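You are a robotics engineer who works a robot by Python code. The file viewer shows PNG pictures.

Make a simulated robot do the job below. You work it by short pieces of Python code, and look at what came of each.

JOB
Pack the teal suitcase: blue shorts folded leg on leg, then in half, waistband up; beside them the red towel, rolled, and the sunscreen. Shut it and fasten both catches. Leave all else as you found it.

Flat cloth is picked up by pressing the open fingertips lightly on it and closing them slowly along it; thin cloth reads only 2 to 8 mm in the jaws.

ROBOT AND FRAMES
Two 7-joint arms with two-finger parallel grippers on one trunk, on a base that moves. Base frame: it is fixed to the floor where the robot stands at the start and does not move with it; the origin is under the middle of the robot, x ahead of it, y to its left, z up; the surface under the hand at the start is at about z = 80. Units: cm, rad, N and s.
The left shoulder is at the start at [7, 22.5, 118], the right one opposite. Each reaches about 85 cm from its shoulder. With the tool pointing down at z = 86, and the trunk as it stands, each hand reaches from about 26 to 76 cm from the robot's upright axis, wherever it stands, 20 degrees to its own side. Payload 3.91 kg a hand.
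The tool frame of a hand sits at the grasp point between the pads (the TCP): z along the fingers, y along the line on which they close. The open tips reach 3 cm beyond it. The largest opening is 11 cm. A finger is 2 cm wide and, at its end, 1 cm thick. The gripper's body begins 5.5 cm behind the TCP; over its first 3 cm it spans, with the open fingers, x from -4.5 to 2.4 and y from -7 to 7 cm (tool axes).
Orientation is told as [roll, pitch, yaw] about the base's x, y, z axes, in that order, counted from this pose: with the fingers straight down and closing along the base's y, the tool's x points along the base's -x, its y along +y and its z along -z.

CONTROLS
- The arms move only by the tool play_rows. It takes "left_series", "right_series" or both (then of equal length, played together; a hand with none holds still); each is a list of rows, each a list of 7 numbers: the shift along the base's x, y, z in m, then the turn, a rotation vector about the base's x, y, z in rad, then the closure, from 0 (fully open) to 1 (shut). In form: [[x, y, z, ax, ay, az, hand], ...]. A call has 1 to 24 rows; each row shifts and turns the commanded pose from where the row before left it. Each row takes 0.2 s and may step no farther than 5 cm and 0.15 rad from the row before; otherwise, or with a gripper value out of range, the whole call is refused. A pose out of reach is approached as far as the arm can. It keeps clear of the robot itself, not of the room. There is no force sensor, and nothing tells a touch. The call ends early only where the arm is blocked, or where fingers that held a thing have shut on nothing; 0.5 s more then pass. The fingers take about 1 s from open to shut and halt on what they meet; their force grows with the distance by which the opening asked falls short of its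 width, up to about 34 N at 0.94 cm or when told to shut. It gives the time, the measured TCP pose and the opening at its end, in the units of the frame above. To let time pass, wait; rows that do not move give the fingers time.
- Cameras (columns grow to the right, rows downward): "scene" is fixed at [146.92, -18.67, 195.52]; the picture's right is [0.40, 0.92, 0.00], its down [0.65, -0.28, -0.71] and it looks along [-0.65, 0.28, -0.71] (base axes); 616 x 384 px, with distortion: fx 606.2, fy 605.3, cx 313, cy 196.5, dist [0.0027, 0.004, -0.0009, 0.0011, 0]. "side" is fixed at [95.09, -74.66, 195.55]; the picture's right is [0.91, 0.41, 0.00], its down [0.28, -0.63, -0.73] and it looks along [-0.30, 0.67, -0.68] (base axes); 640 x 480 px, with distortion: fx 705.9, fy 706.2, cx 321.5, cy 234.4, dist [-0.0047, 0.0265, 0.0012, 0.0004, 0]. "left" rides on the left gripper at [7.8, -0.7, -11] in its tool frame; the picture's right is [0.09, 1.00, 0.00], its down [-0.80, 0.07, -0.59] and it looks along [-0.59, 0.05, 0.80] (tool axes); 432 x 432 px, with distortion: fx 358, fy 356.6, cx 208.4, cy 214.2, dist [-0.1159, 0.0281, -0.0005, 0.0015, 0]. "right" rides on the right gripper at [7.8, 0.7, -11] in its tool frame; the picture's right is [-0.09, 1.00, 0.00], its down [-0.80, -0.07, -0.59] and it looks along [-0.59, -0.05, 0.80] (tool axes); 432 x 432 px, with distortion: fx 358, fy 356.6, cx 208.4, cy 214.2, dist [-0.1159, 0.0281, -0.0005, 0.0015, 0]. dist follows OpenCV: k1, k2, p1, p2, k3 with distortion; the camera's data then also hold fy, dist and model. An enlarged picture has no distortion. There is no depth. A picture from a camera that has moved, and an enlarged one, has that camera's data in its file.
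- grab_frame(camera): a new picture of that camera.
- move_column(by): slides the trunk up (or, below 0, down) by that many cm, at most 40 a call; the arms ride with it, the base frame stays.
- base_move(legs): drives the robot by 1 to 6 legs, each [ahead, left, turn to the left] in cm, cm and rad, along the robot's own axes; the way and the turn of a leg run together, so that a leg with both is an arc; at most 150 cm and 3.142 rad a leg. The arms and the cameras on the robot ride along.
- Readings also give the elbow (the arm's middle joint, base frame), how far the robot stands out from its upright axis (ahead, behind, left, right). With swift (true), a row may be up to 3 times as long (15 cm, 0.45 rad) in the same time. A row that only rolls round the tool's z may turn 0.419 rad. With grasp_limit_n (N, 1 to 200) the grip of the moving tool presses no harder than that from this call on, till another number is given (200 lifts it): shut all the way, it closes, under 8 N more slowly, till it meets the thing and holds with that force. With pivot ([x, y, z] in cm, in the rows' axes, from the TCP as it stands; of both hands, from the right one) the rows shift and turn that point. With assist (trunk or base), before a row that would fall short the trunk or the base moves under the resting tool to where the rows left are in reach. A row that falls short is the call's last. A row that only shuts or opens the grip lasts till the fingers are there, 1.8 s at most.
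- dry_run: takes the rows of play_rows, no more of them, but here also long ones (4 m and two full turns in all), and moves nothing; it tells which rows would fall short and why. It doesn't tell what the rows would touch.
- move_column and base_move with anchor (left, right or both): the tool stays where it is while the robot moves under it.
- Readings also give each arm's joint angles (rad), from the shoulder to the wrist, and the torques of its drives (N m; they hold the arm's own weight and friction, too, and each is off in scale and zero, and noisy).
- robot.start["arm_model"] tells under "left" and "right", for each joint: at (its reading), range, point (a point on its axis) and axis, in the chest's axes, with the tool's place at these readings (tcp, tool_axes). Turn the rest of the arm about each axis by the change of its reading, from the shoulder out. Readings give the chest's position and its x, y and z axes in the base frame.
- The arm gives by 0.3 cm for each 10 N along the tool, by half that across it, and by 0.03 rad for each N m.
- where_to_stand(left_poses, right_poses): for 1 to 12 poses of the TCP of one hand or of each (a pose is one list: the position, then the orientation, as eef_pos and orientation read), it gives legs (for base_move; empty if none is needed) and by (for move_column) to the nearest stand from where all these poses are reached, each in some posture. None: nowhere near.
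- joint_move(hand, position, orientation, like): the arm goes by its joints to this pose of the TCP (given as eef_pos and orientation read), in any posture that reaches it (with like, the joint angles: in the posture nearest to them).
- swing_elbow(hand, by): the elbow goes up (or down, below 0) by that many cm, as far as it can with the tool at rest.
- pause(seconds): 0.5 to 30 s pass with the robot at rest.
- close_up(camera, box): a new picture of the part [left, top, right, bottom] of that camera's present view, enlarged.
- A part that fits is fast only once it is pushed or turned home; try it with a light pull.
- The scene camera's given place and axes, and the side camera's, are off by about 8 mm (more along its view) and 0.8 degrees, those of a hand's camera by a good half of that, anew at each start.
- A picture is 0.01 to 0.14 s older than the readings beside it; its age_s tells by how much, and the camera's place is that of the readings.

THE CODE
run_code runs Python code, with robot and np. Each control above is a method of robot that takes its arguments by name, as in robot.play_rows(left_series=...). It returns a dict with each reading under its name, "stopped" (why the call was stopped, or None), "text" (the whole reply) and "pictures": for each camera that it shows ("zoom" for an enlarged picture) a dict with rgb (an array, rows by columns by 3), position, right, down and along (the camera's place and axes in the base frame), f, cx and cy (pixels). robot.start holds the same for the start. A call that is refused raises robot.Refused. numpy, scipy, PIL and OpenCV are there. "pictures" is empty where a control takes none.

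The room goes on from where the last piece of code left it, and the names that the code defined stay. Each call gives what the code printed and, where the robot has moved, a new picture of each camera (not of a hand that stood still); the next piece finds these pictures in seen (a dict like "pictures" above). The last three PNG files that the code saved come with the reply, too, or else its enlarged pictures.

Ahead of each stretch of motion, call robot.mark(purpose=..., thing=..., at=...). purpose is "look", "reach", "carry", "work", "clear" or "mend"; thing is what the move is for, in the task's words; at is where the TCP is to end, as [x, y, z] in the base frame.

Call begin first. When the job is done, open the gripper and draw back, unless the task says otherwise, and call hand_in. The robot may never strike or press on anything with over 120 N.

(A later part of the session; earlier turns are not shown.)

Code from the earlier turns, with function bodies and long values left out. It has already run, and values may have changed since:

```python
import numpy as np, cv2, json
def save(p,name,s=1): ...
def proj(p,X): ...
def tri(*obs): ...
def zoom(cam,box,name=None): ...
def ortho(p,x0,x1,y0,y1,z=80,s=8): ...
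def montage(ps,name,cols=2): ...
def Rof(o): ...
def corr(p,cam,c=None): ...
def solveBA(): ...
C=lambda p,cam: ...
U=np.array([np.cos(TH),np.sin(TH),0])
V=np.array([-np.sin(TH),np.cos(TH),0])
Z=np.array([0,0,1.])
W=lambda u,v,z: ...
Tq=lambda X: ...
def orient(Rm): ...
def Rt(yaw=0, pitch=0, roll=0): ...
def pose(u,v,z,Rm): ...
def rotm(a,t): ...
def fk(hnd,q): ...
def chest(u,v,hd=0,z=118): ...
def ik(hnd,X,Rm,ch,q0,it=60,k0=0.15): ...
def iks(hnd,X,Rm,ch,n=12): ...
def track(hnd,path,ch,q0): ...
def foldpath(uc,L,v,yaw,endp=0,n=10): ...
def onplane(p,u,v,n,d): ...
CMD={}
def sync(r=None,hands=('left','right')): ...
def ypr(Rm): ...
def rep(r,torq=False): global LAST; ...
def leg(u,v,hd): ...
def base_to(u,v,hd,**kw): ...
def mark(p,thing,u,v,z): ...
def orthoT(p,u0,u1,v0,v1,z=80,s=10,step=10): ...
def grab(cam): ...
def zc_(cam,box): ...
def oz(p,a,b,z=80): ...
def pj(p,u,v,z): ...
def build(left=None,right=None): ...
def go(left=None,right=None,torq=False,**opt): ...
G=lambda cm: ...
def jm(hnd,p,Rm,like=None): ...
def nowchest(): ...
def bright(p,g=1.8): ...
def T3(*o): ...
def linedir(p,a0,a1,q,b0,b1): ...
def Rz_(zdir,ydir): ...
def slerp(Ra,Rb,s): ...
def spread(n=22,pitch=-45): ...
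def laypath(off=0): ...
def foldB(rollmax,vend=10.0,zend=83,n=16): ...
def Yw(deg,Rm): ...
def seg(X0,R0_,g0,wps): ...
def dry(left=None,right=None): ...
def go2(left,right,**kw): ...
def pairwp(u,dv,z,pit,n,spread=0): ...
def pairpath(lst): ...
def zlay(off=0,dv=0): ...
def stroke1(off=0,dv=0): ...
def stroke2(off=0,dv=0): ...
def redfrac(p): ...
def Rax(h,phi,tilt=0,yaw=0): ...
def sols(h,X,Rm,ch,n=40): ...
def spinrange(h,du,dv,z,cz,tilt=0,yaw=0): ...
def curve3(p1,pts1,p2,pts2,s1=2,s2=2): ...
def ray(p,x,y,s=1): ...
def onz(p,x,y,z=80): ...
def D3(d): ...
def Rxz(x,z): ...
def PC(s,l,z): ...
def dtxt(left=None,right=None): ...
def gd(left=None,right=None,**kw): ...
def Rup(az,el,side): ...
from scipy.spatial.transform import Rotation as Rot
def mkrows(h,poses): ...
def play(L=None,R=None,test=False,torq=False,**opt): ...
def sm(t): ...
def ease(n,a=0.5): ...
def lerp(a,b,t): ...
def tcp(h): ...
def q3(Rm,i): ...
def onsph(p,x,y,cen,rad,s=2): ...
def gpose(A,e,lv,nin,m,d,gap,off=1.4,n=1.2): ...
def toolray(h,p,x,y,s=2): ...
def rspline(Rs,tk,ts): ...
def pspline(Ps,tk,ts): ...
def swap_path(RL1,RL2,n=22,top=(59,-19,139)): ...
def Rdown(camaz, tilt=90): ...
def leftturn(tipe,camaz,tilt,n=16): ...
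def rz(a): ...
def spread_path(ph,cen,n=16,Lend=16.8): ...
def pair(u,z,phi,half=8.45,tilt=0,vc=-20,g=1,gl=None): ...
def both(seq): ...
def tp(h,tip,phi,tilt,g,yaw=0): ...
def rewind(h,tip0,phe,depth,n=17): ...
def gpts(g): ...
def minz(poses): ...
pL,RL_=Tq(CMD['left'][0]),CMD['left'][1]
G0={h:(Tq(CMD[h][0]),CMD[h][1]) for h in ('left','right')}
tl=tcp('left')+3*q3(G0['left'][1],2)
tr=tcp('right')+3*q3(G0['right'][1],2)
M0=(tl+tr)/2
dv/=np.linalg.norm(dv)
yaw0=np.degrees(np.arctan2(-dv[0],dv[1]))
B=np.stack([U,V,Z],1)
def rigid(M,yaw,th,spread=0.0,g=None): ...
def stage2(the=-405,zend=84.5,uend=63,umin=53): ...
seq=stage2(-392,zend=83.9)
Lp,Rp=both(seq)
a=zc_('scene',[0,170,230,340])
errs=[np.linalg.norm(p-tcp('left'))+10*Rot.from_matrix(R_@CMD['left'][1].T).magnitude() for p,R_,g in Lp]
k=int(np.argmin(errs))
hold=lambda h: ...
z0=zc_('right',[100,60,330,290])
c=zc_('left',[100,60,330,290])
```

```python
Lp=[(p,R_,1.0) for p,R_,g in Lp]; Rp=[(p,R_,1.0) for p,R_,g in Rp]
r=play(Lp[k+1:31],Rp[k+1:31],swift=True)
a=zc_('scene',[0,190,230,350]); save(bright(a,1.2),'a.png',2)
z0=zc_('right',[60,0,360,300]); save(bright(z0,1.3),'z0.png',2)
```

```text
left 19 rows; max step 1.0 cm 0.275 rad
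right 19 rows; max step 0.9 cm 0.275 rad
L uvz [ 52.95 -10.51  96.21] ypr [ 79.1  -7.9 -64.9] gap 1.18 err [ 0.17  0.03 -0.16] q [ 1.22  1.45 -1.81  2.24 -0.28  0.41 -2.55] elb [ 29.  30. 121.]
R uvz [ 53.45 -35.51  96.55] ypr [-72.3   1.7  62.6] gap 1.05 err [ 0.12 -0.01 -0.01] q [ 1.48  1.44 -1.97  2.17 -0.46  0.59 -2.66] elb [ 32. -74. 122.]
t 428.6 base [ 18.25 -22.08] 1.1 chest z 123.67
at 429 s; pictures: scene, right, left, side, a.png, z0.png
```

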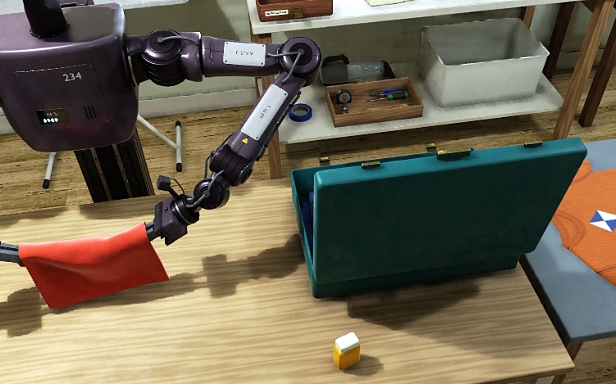

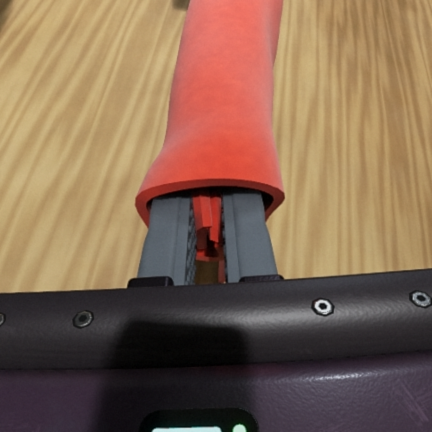

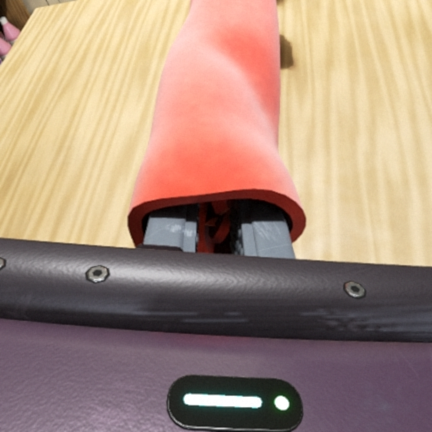

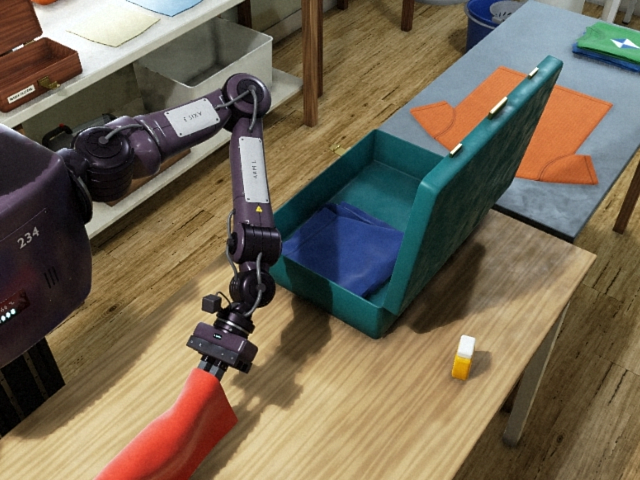

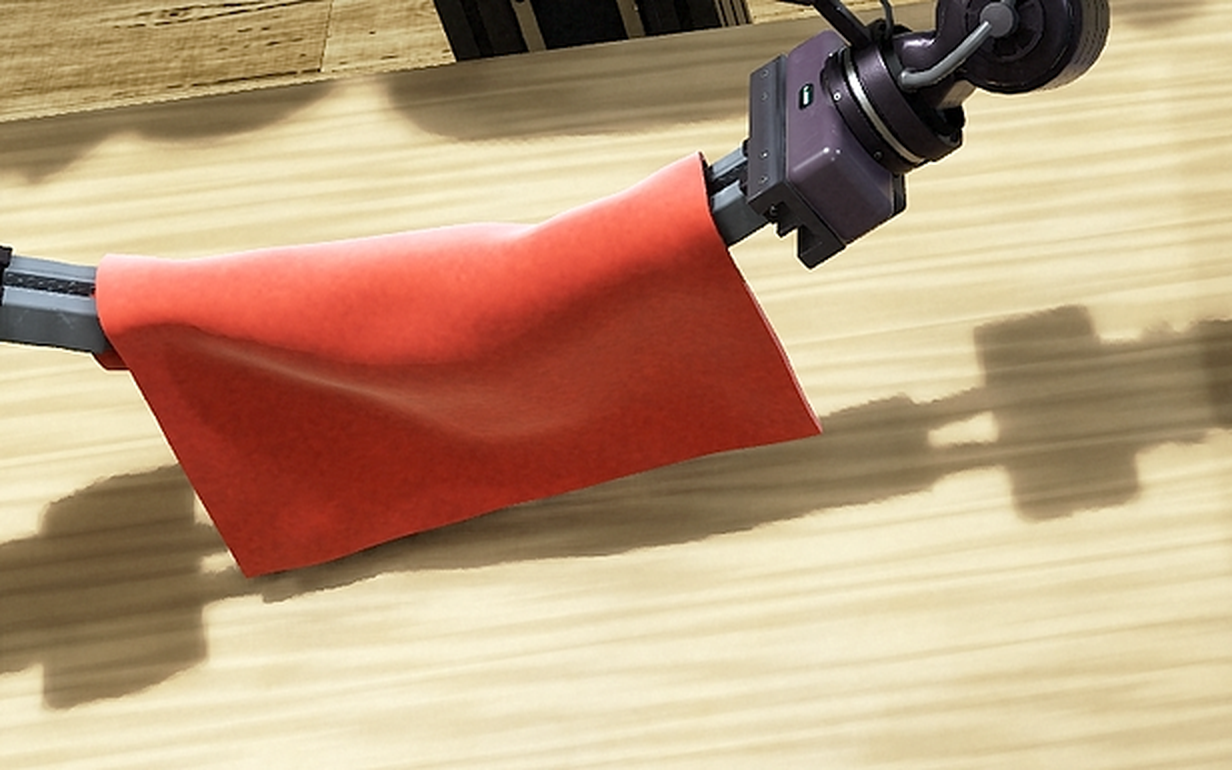

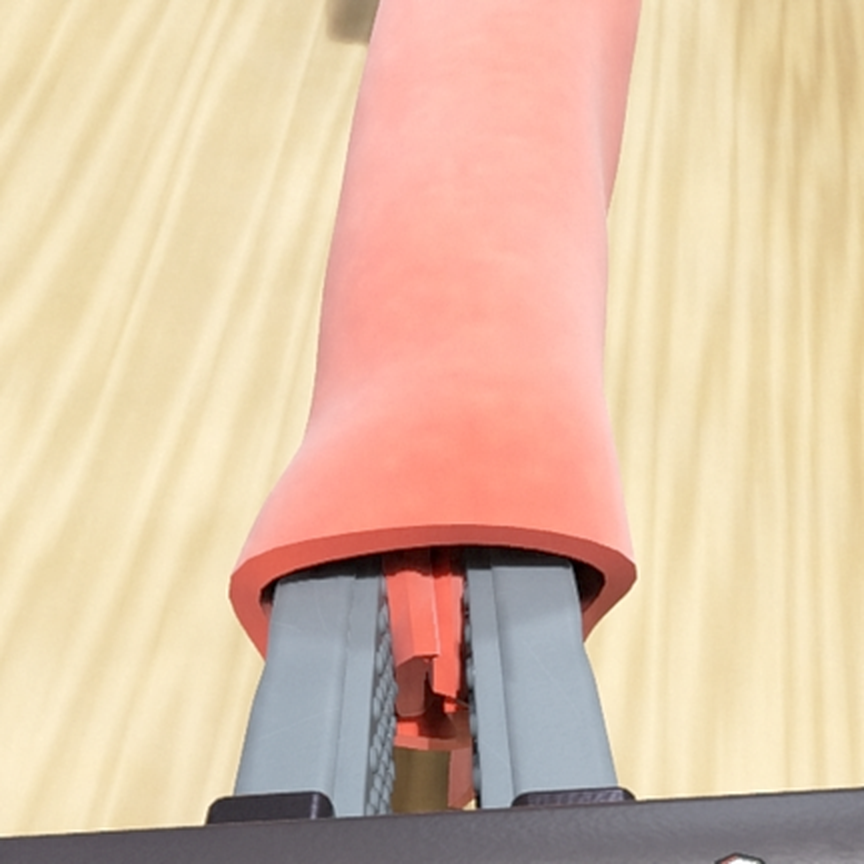

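```python
ts=ease(12,0.7)
K=pspline([(53.1,-23,95.6,-376),(57.5,-23,94.3,-388),(62.5,-23,90,-392),(66.5,-23,83.8,-388)],[0,0.3,0.62,1],ts)
seq=[rigid(k_[:3],0,k_[3],spread=0.2,g=1.0) for k_ in K]; Lp,Rp=both(seq)
print(minz([(p,R_,G(2.2)) for p,R_,g in Lp]),minz([(p,R_,G(2.2)) for p,R_,g in Rp]))
mark('work','red towel',*Lp[-1][0])
r=play(Lp,Rp)
a=zc_('scene',[0,250,230,384]); save(bright(a,1.2),'a.png',2)
```

```text
[13.3 13.1 12.6 11.7 10.5  8.7  6.9  5.3  3.9  2.6  1.6  1.1] [13.4 13.2 12.7 12.1 11.1  9.5  7.7  6.1  4.6  3.2  2.1  1.4]
left 12 rows; max step 2.4 cm 0.081 rad
right 12 rows; max step 2.4 cm 0.081 rad
L uvz [ 66.3  -10.46  84.15] ypr [ 65.2 -14.  -67.9] gap 1.18 err [ 0.18  0.08 -0.14] q [ 1.07  0.98 -1.87  1.58  0.04  0.56 -2.74] elb [ 40.  24. 114.]
R uvz [ 66.66 -35.49  84.62] ypr [-59.   -5.1  63.1] gap 1.05 err [0.04 0.01 0.  ] q [ 1.26  0.98 -2.02  1.55 -0.07  0.67 -2.83] elb [ 43. -68. 117.]
t 432.3 base [ 18.24 -22.08] 1.1 chest z 123.66
at 432 s; pictures: scene, right, left, side, a.png
```

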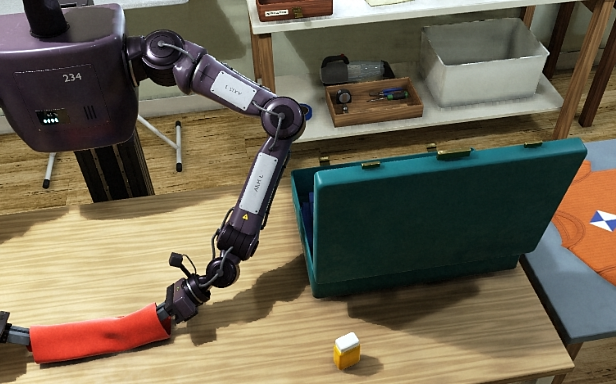

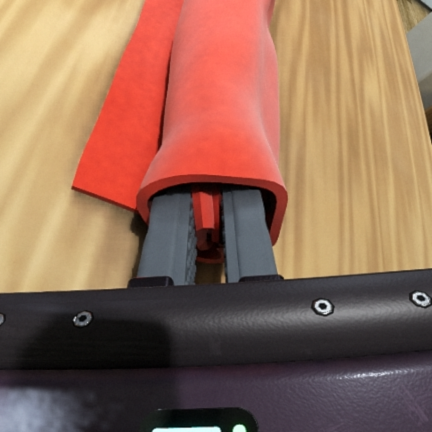

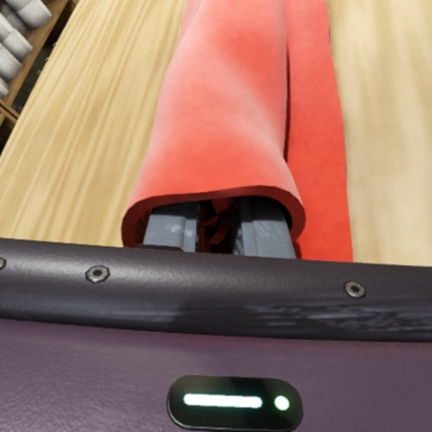

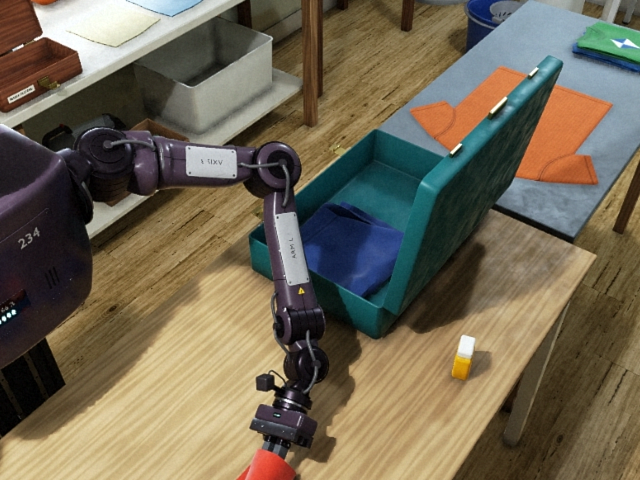

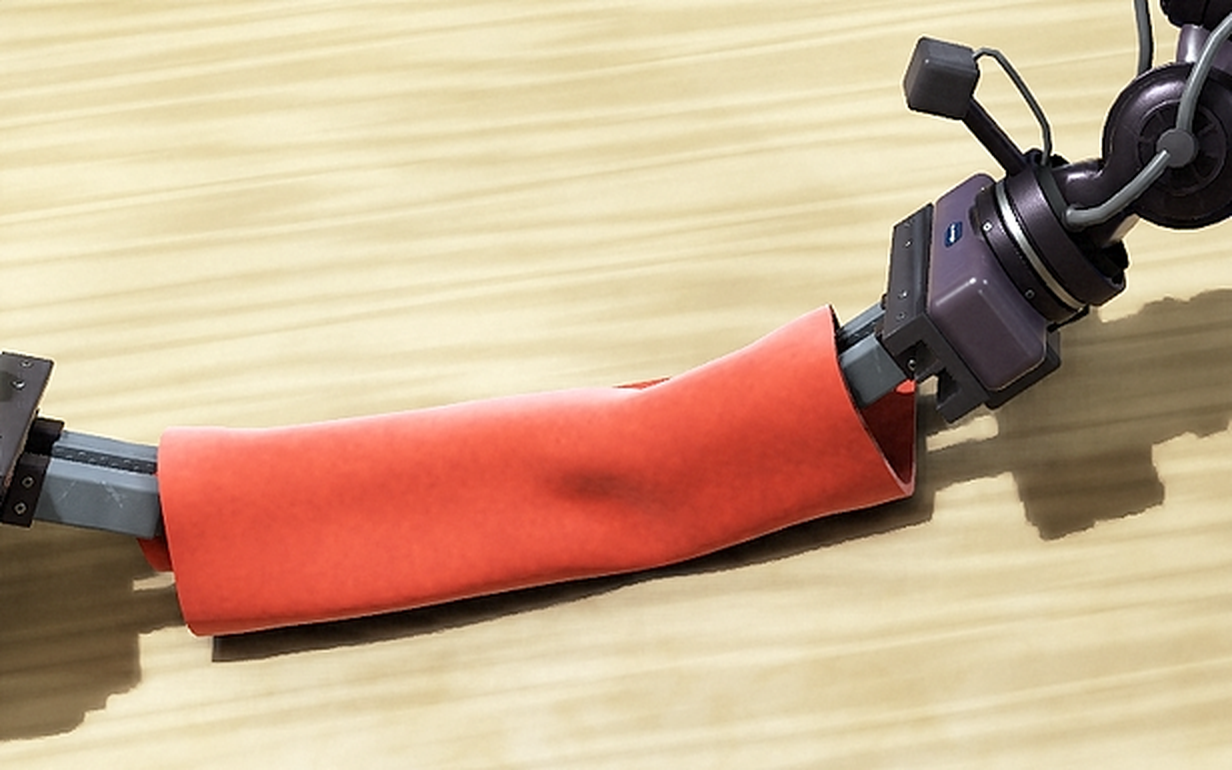

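```python
z0=zc_('right',[30,0,330,280]); save(bright(z0,1.2),'z0.png',2)
Rr_=grab('right'); Ll_=grab('left')
print('tail end R',oz(Rr_,73,187,80.4),oz(Rr_,145,5,80.4),'tail end L',oz(Ll_,353,255,80.4),oz(Ll_,343,120,80.4),oz(Ll_,328,5,80.4))
print('far fold',oz(a,195/2,633/2,81),oz(a,620/2,572/2,81),oz(a,908/2,495/2,81))
```

```text
tail end R [ 61.53 -34.12  80.4 ] [ 61.76 -19.86  80.4 ] tail end L [61.87 -9.48 80.4 ] [ 61.59 -16.59  80.4 ] [ 61.4  -26.61  80.4 ]
far fold [ 71.01 -34.81  81.  ] [ 71.29 -18.23  81.  ] [69.78 -6.74 81.  ]
at 432 s; pictures: z0.png
```

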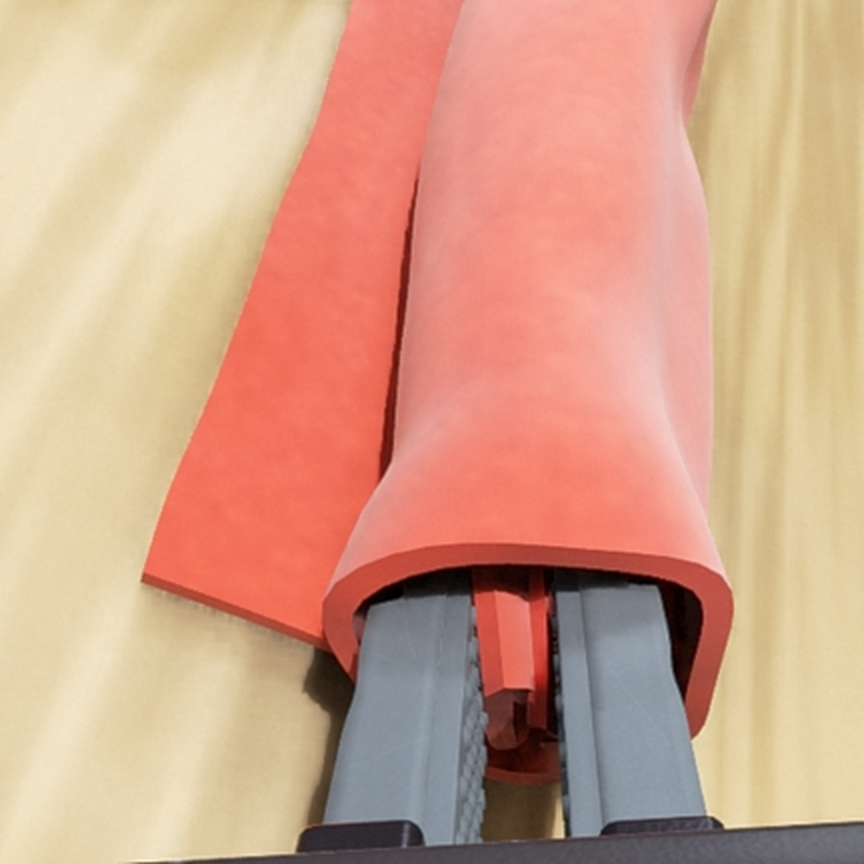

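```python
seq=[rigid((66.5+2.5*t,-23,83.8-0.3*t),0,-388+2*t,spread=0.2,g=1.0) for t in ease(3,1)]
Lp,Rp=both(seq)
def pullout(P):
    p,R_,g=P[-1]; ax=-q3(R_,2)
    return P+[(p,R_,G(2.1))]*3+[(p+ax*6.5*t+np.array([0,0,0.5*t]),R_,G(2.1)) for t in ease(6,0.6)]
Lp=pullout(Lp); Rp=pullout(Rp); print(minz(Lp),minz(Rp))
mark('work','red towel',*Lp[2][0])
r=play(Lp[:3],Rp[:3])
mark('clear','red towel',*Lp[-1][0])
r=play(Lp[3:],Rp[3:],grasp_limit_n=200)
a=zc_('scene',[0,270,200,384]); save(bright(a,1.2),'a.png',2)
z0=zc_('right',[60,0,360,280]); save(bright(z0,1.2),'z0.png',2)
c=zc_('left',[70,0,370,260]); save(bright(c,1.2),'c.png',2)
```

```text
[1.  1.  1.  1.  1.  1.  1.3 1.9 2.5 3.1 3.6 4. ] [1.8 1.7 1.7 1.2 1.2 1.2 1.6 2.2 2.9 3.6 4.3 4.6]
left 3 rows; max step 1.2 cm 0.017 rad
right 3 rows; max step 1.2 cm 0.017 rad
L uvz [ 68.75 -10.47  83.92] ypr [ 67.  -13.1 -67.3] gap 1.18 err [ 0.11  0.07 -0.09] q [ 1.09  0.92 -1.85  1.49  0.01  0.6  -2.69] elb [ 42.  23. 114.]
R uvz [ 69.15 -35.47  84.31] ypr [-60.9  -4.1  63.2] gap 1.05 err [ 0.01  0.04 -0.  ] q [ 1.25  0.91 -1.99  1.43 -0.09  0.73 -2.78] elb [ 44. -67. 117.]
t 433.4 base [ 18.24 -22.08] 1.1 chest z 123.66
left 9 rows; max step 1.4 cm 0.000 rad
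right 9 rows; max step 1.4 cm 0.000 rad
L uvz [67.35 -4.65 86.81] ypr [ 67.1 -13.2 -67.2] gap 2.08 err [ 0.19  0.05 -0.15] q [ 1.15  1.09 -1.86  1.57 -0.04  0.69 -2.71] elb [ 38.  26. 117.]
R uvz [ 68.78 -41.32  87.7 ] ypr [-60.9  -4.1  63.1] gap 2.14 err [ 0.1  -0.04 -0.05] q [ 1.36  1.05 -2.03  1.48 -0.17  0.84 -2.82] elb [ 42. -70. 119.]
t 440.5 base [ 18.24 -22.08] 1.1 chest z 123.65
at 440 s; pictures: scene, right, left, side, a.png, z0.png, c.png
```

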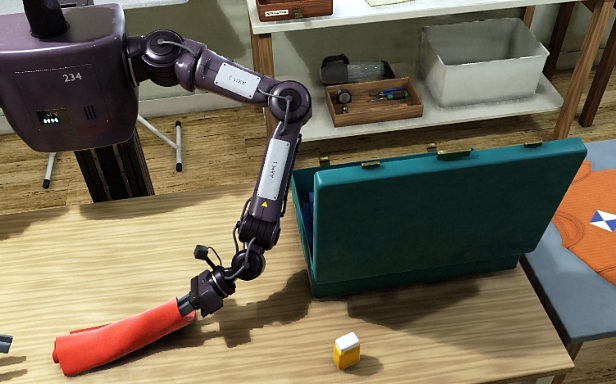

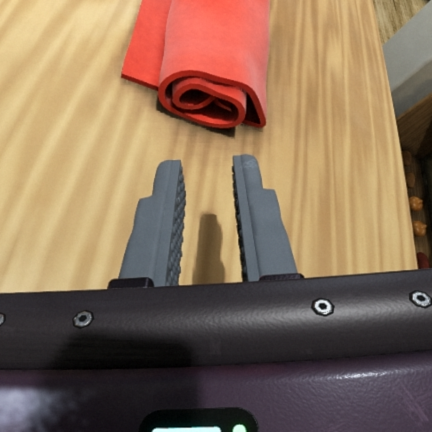

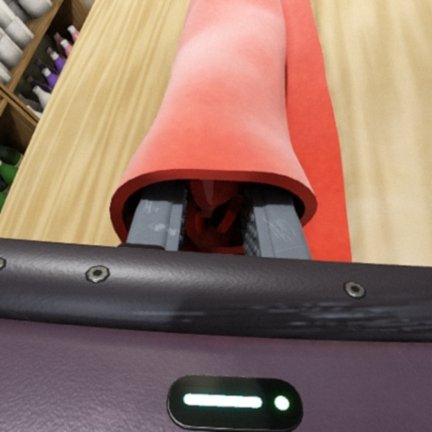

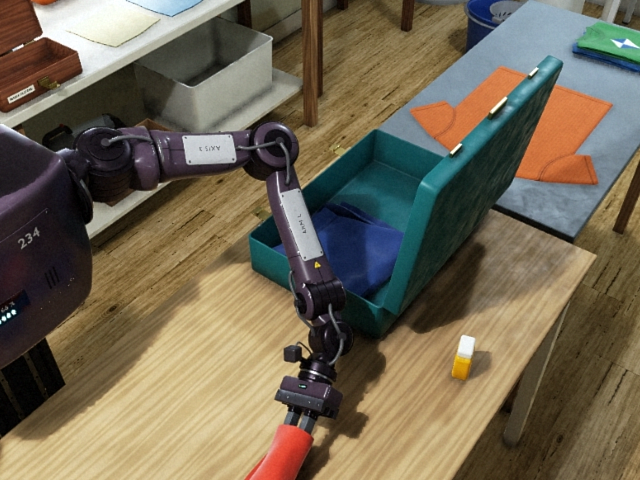

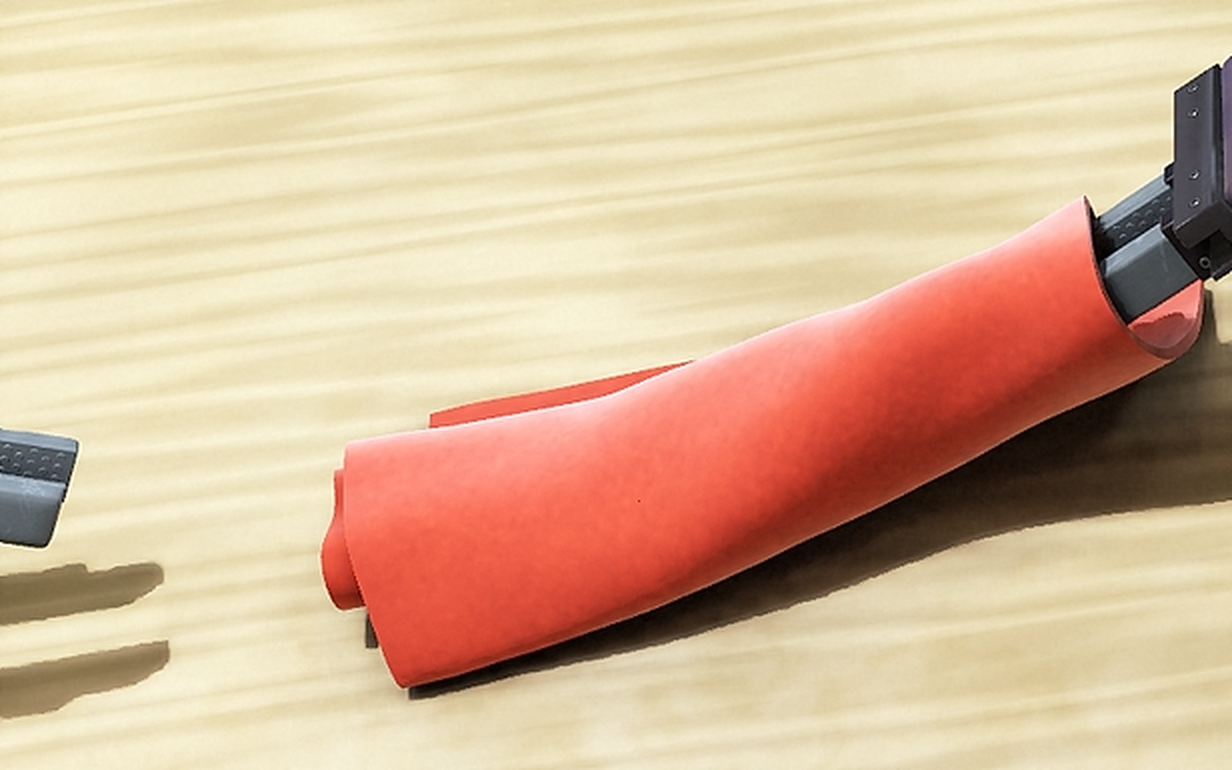

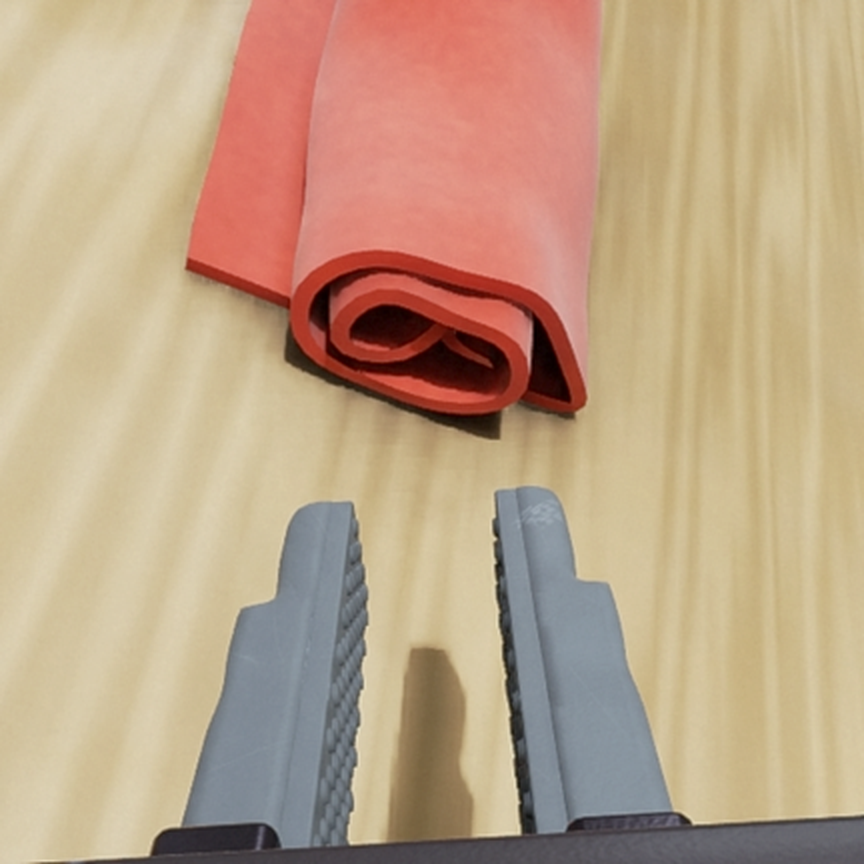

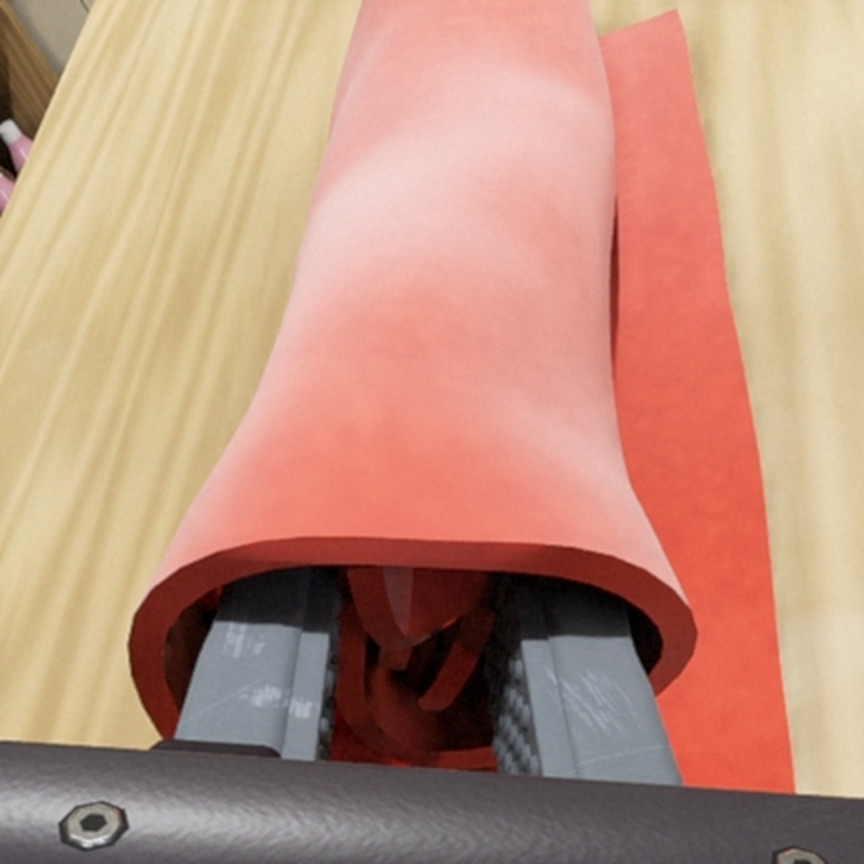

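```python
print('R end: near top',T3((z0,322,268,2),(a,346,442,2)),'far fold',T3((z0,580,408,2),(a,402,686,2)),'tail',T3((z0,187,266,2),(a,430,414,2)))
print('L end top',T3((c,640,562,2),(a,1085,197,2)))
for x,y in [(520,645),(700,585),(870,505),(1020,432)]: print('far bottom',oz(a,x/2,y/2,81),end=' ')
print()
for x,y in [(500,418),(620,392),(760,332),(870,298)]: print('near top',oz(a,x/2,y/2,84),oz(a,x/2,y/2,85))
print('tail end',oz(c,678/2,10/2,80.4),oz(c,730/2,300/2,80.4),oz(c,790/2,780/2,80.4))
b=zc_('side',[200,400,360,480]); save(bright(b,1.2),'b.png',2)
```

```text
R end: near top (array([ 66.55, -30.59,  83.29]), [0.03, 0.03]) far fold (array([ 74.81, -28.59,  80.39]), [0.0, 0.0]) tail (array([ 63.69, -28.95,  80.15]), [0.08, 0.08])
L end top (array([64.26, -4.13, 88.15]), [0.18, 0.18])
far bottom [ 74.33 -24.54  81.  ] far bottom [ 73.1  -18.57  81.  ] far bottom [ 70.95 -12.82  81.  ] far bottom [68.89 -7.58 81.  ] 
near top [ 67.01 -25.06  84.  ] [ 67.73 -24.72  85.  ]
near top [ 66.69 -20.97  84.  ] [ 67.41 -20.67  85.  ]
near top [ 65.03 -16.21  84.  ] [ 65.76 -15.94  85.  ]
near top [ 64.27 -12.36  84.  ] [ 65.02 -12.13  85.  ]
tail end [ 63.63 -28.46  80.4 ] [ 63.07 -16.39  80.4 ] [62.94 -4.63 80.4 ]
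at 440 s; pictures: b.png
```

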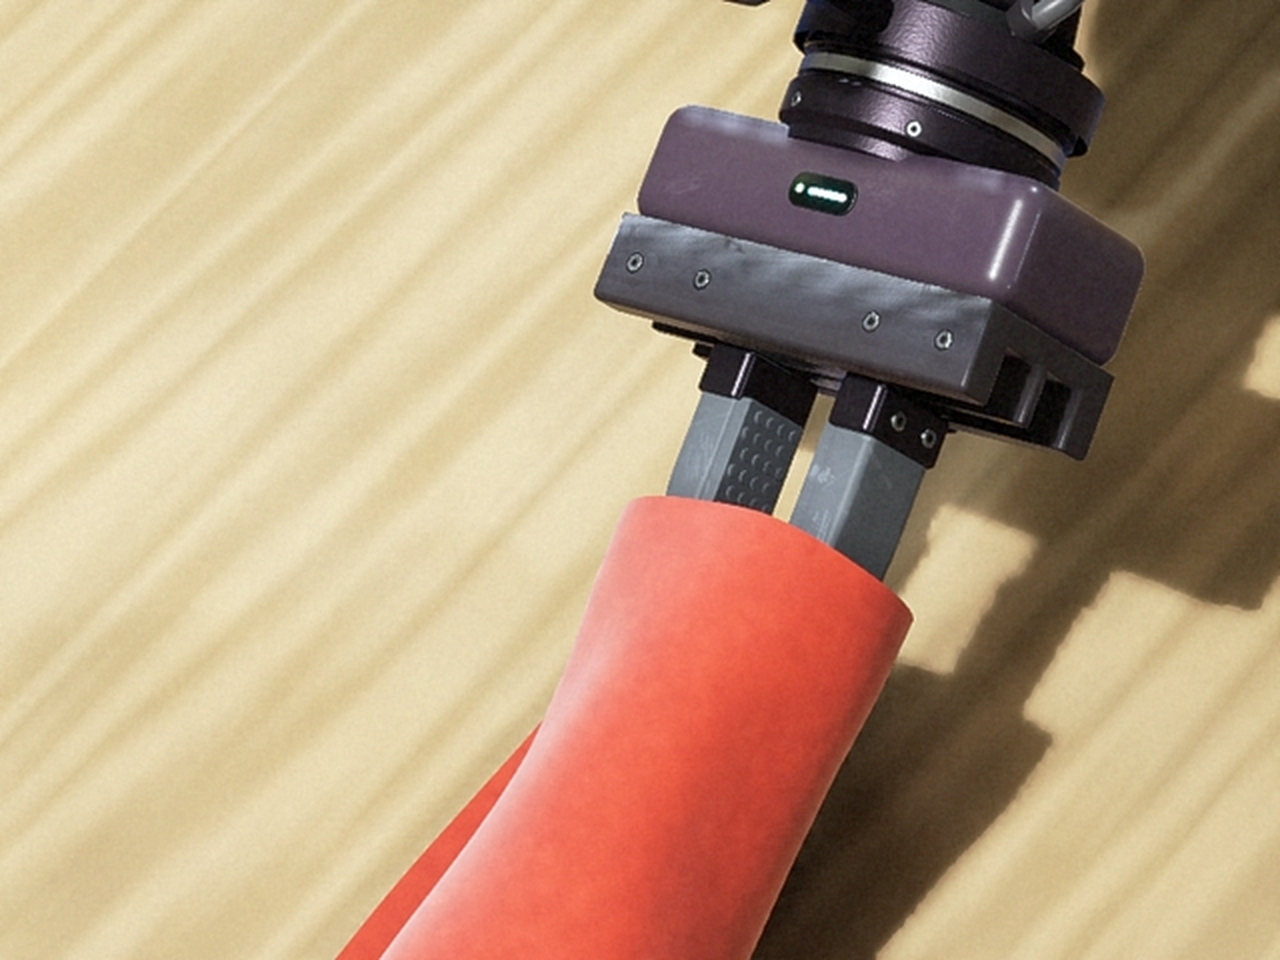

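```python
def Rth(h,th,tilt,phi0=0,yaw=0): return rotm(Z,np.radians(yaw))@rotm(V,np.radians(th))@Rax(h,phi0,tilt)
RR0=CMD['right'][1]; tr=Tq(CMD['right'][0])+3*q3(RR0,2); Rg=Rth('right',5,68,0,6)
n=11; ts=ease(n,0.7); P=pspline([tr,(69.6,-29,89),(69.6,-19.5,87),(69.7,-17.3,81.25)],[0,0.33,0.7,1],ts)
Rs=rspline([RR0,Rg,Rg],[0,0.75,1],ts)
Rp=[(p-3*q3(R_,2),R_,G(2.1+8.2*min(1,t*1.6))) for p,R_,t in zip(P,Rs,ts)]
pL,RL_=Tq(CMD['left'][0]),CMD['left'][1]
Lp=[(pL+np.array([1.2,0,-2.6])*min(1,1.5*t),RL_,G(2.1)) for t in ts]
print(minz(Rp),minz(Lp)); assert min(minz(Rp).min(),minz(Lp).min())>0.15
mark('reach','red towel',*Rp[-1][0])
r=play(Lp,Rp)
z0=zc_('right',[0,0,432,300]); save(bright(z0,1.2),'z0.png',2)
a=zc_('scene',[0,270,200,384]); save(bright(a,1.2),'a.png',2)
```

```text
[5.2 6.  6.8 7.3 7.4 7.3 6.4 4.9 3.1 1.4 0.3] [3.8 3.5 3.1 2.7 2.2 1.8 1.4 1.4 1.4 1.4 1.4]
left 11 rows; max step 0.5 cm 0.000 rad
right 11 rows; max step 3.9 cm 0.142 rad
L uvz [68.49 -4.65 84.26] ypr [ 67.  -13.1 -67.3] gap 2.08 err [ 0.14  0.05 -0.1 ] q [ 1.13  1.   -1.9   1.46  0.03  0.72 -2.69] elb [ 40.  25. 116.]
R uvz [ 70.16 -18.4   84.05] ypr [-86.2   6.8  21.4] gap 10.32 err [ 0.1  -0.01  0.03] q [ 1.52  0.18 -2.04  1.21 -0.81  0.39 -2.07] elb [ 55. -48. 121.]
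t 443.7 base [ 18.24 -22.08] 1.1 chest z 123.68
at 444 s; pictures: scene, right, left, side, z0.png, a.png
```

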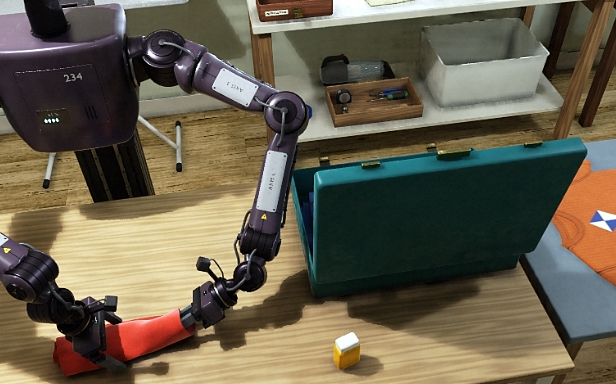

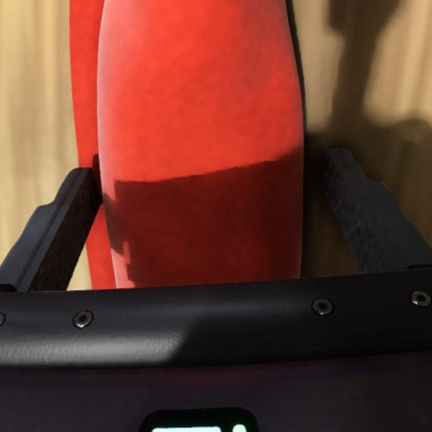

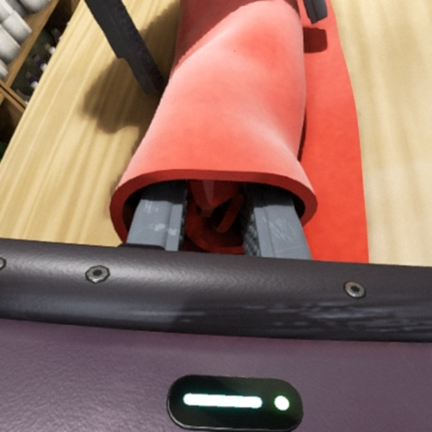

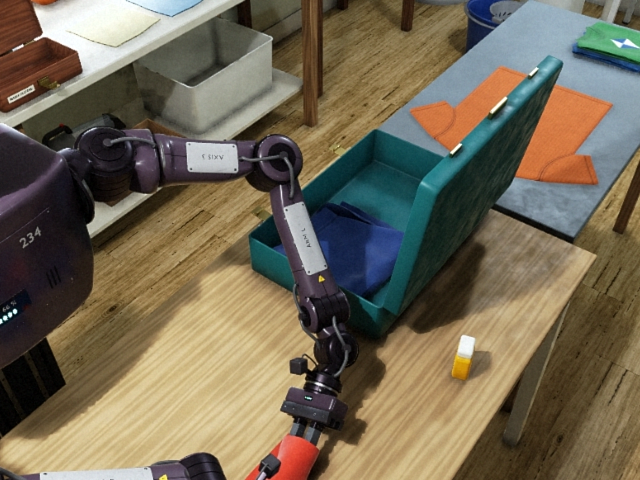

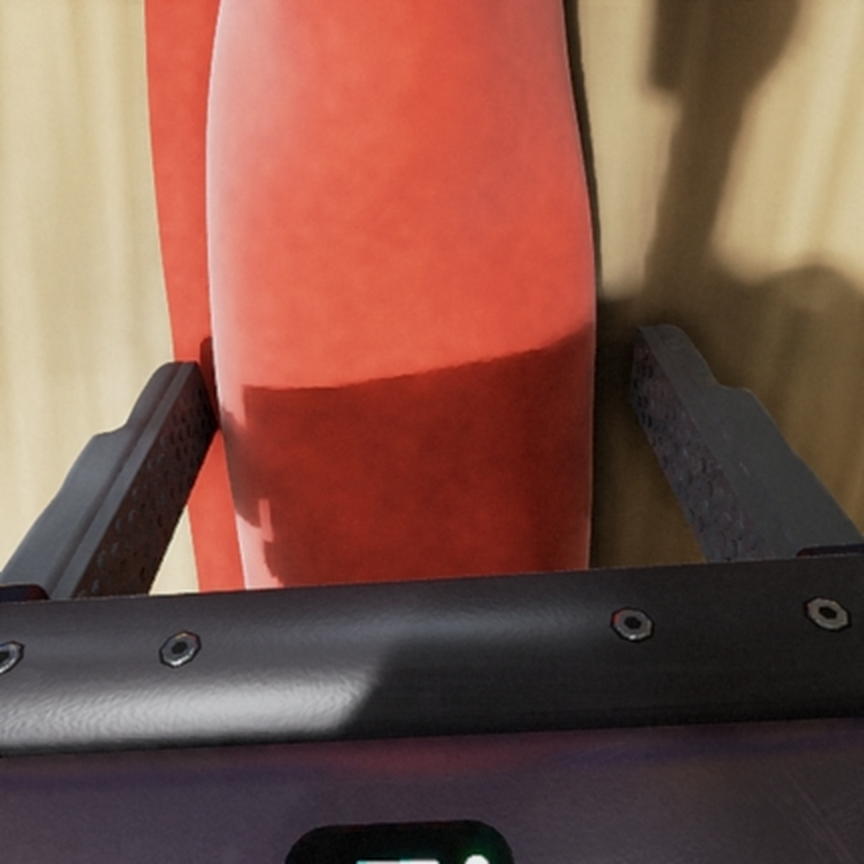

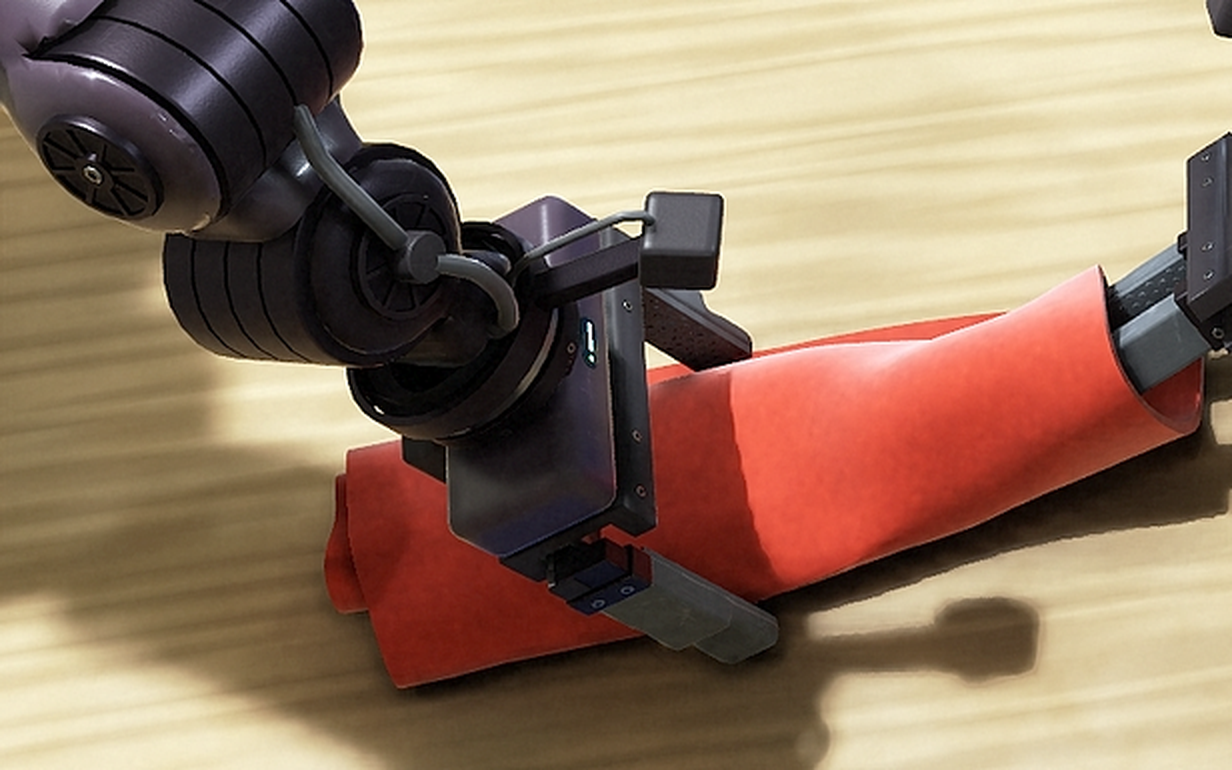

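```python
pR,RR_=Tq(CMD['right'][0]),CMD['right'][1]
Rp=[(pR+np.array([-0.2,0,-0.15])*t,RR_,G(10.3-6.7*t)) for t in ease(7,0.2)]
print(minz(Rp))
mark('work','red towel',*Rp[-1][0])
r=play(None,Rp)
pL,RL_=Tq(CMD['left'][0]),CMD['left'][1]; ax=-q3(RL_,2); ax[2]=0.22; ax[0]*=0.6; ax/=np.linalg.norm(ax)
Lp=[(pL+ax*6.3*t,RL_,G(1.8)) for t in ease(7,0.6)]; print(minz(Lp))
mark('clear','red towel',*Lp[-1][0])
r=play(Lp,None)
z0=zc_('right',[0,0,432,300]); save(bright(z0,1.2),'z0.png',2)
c=zc_('left',[70,0,370,260]); save(bright(c,1.2),'c.png',2)
a=zc_('scene',[0,270,220,384]); save(bright(a,1.2),'a.png',2)
```

```text
[0.3 0.3 0.4 0.4 0.4 0.4 0.4]
right 7 rows; max step 0.0 cm 0.000 rad
L uvz [68.5  -4.64 84.26] ypr [ 67.  -13.1 -67.3] gap 2.08 err [ 0.14  0.07 -0.1 ] q [ 1.13  1.   -1.9   1.46  0.03  0.72 -2.69] elb [ 40.  25. 116.]
R uvz [ 70.   -18.32  83.99] ypr [-86.3   7.1  21.5] gap 3.63 err [0.14 0.07 0.12] q [ 1.52  0.18 -2.04  1.21 -0.81  0.39 -2.07] elb [ 55. -48. 121.]
t 452.0 base [ 18.24 -22.08] 1.1 chest z 123.68
[1.5 1.7 2.  2.2 2.5 2.7 2.8]
left 7 rows; max step 1.2 cm 0.000 rad
L uvz [67.66  1.4  85.7 ] ypr [ 67.1 -13.2 -67.3] gap 1.83 err [ 0.23  0.06 -0.14] q [ 1.17  1.12 -1.92  1.45 -0.01  0.84 -2.72] elb [ 37.  27. 117.]
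R uvz [ 69.99 -18.32  83.91] ypr [-86.3   7.2  21.5] gap 3.6 err [0.13 0.07 0.04] q [ 1.52  0.18 -2.04  1.21 -0.81  0.39 -2.07] elb [ 55. -48. 121.]
t 453.8 base [ 18.24 -22.08] 1.1 chest z 123.68
at 454 s; pictures: scene, right, left, side, z0.png, c.png, a.png
```

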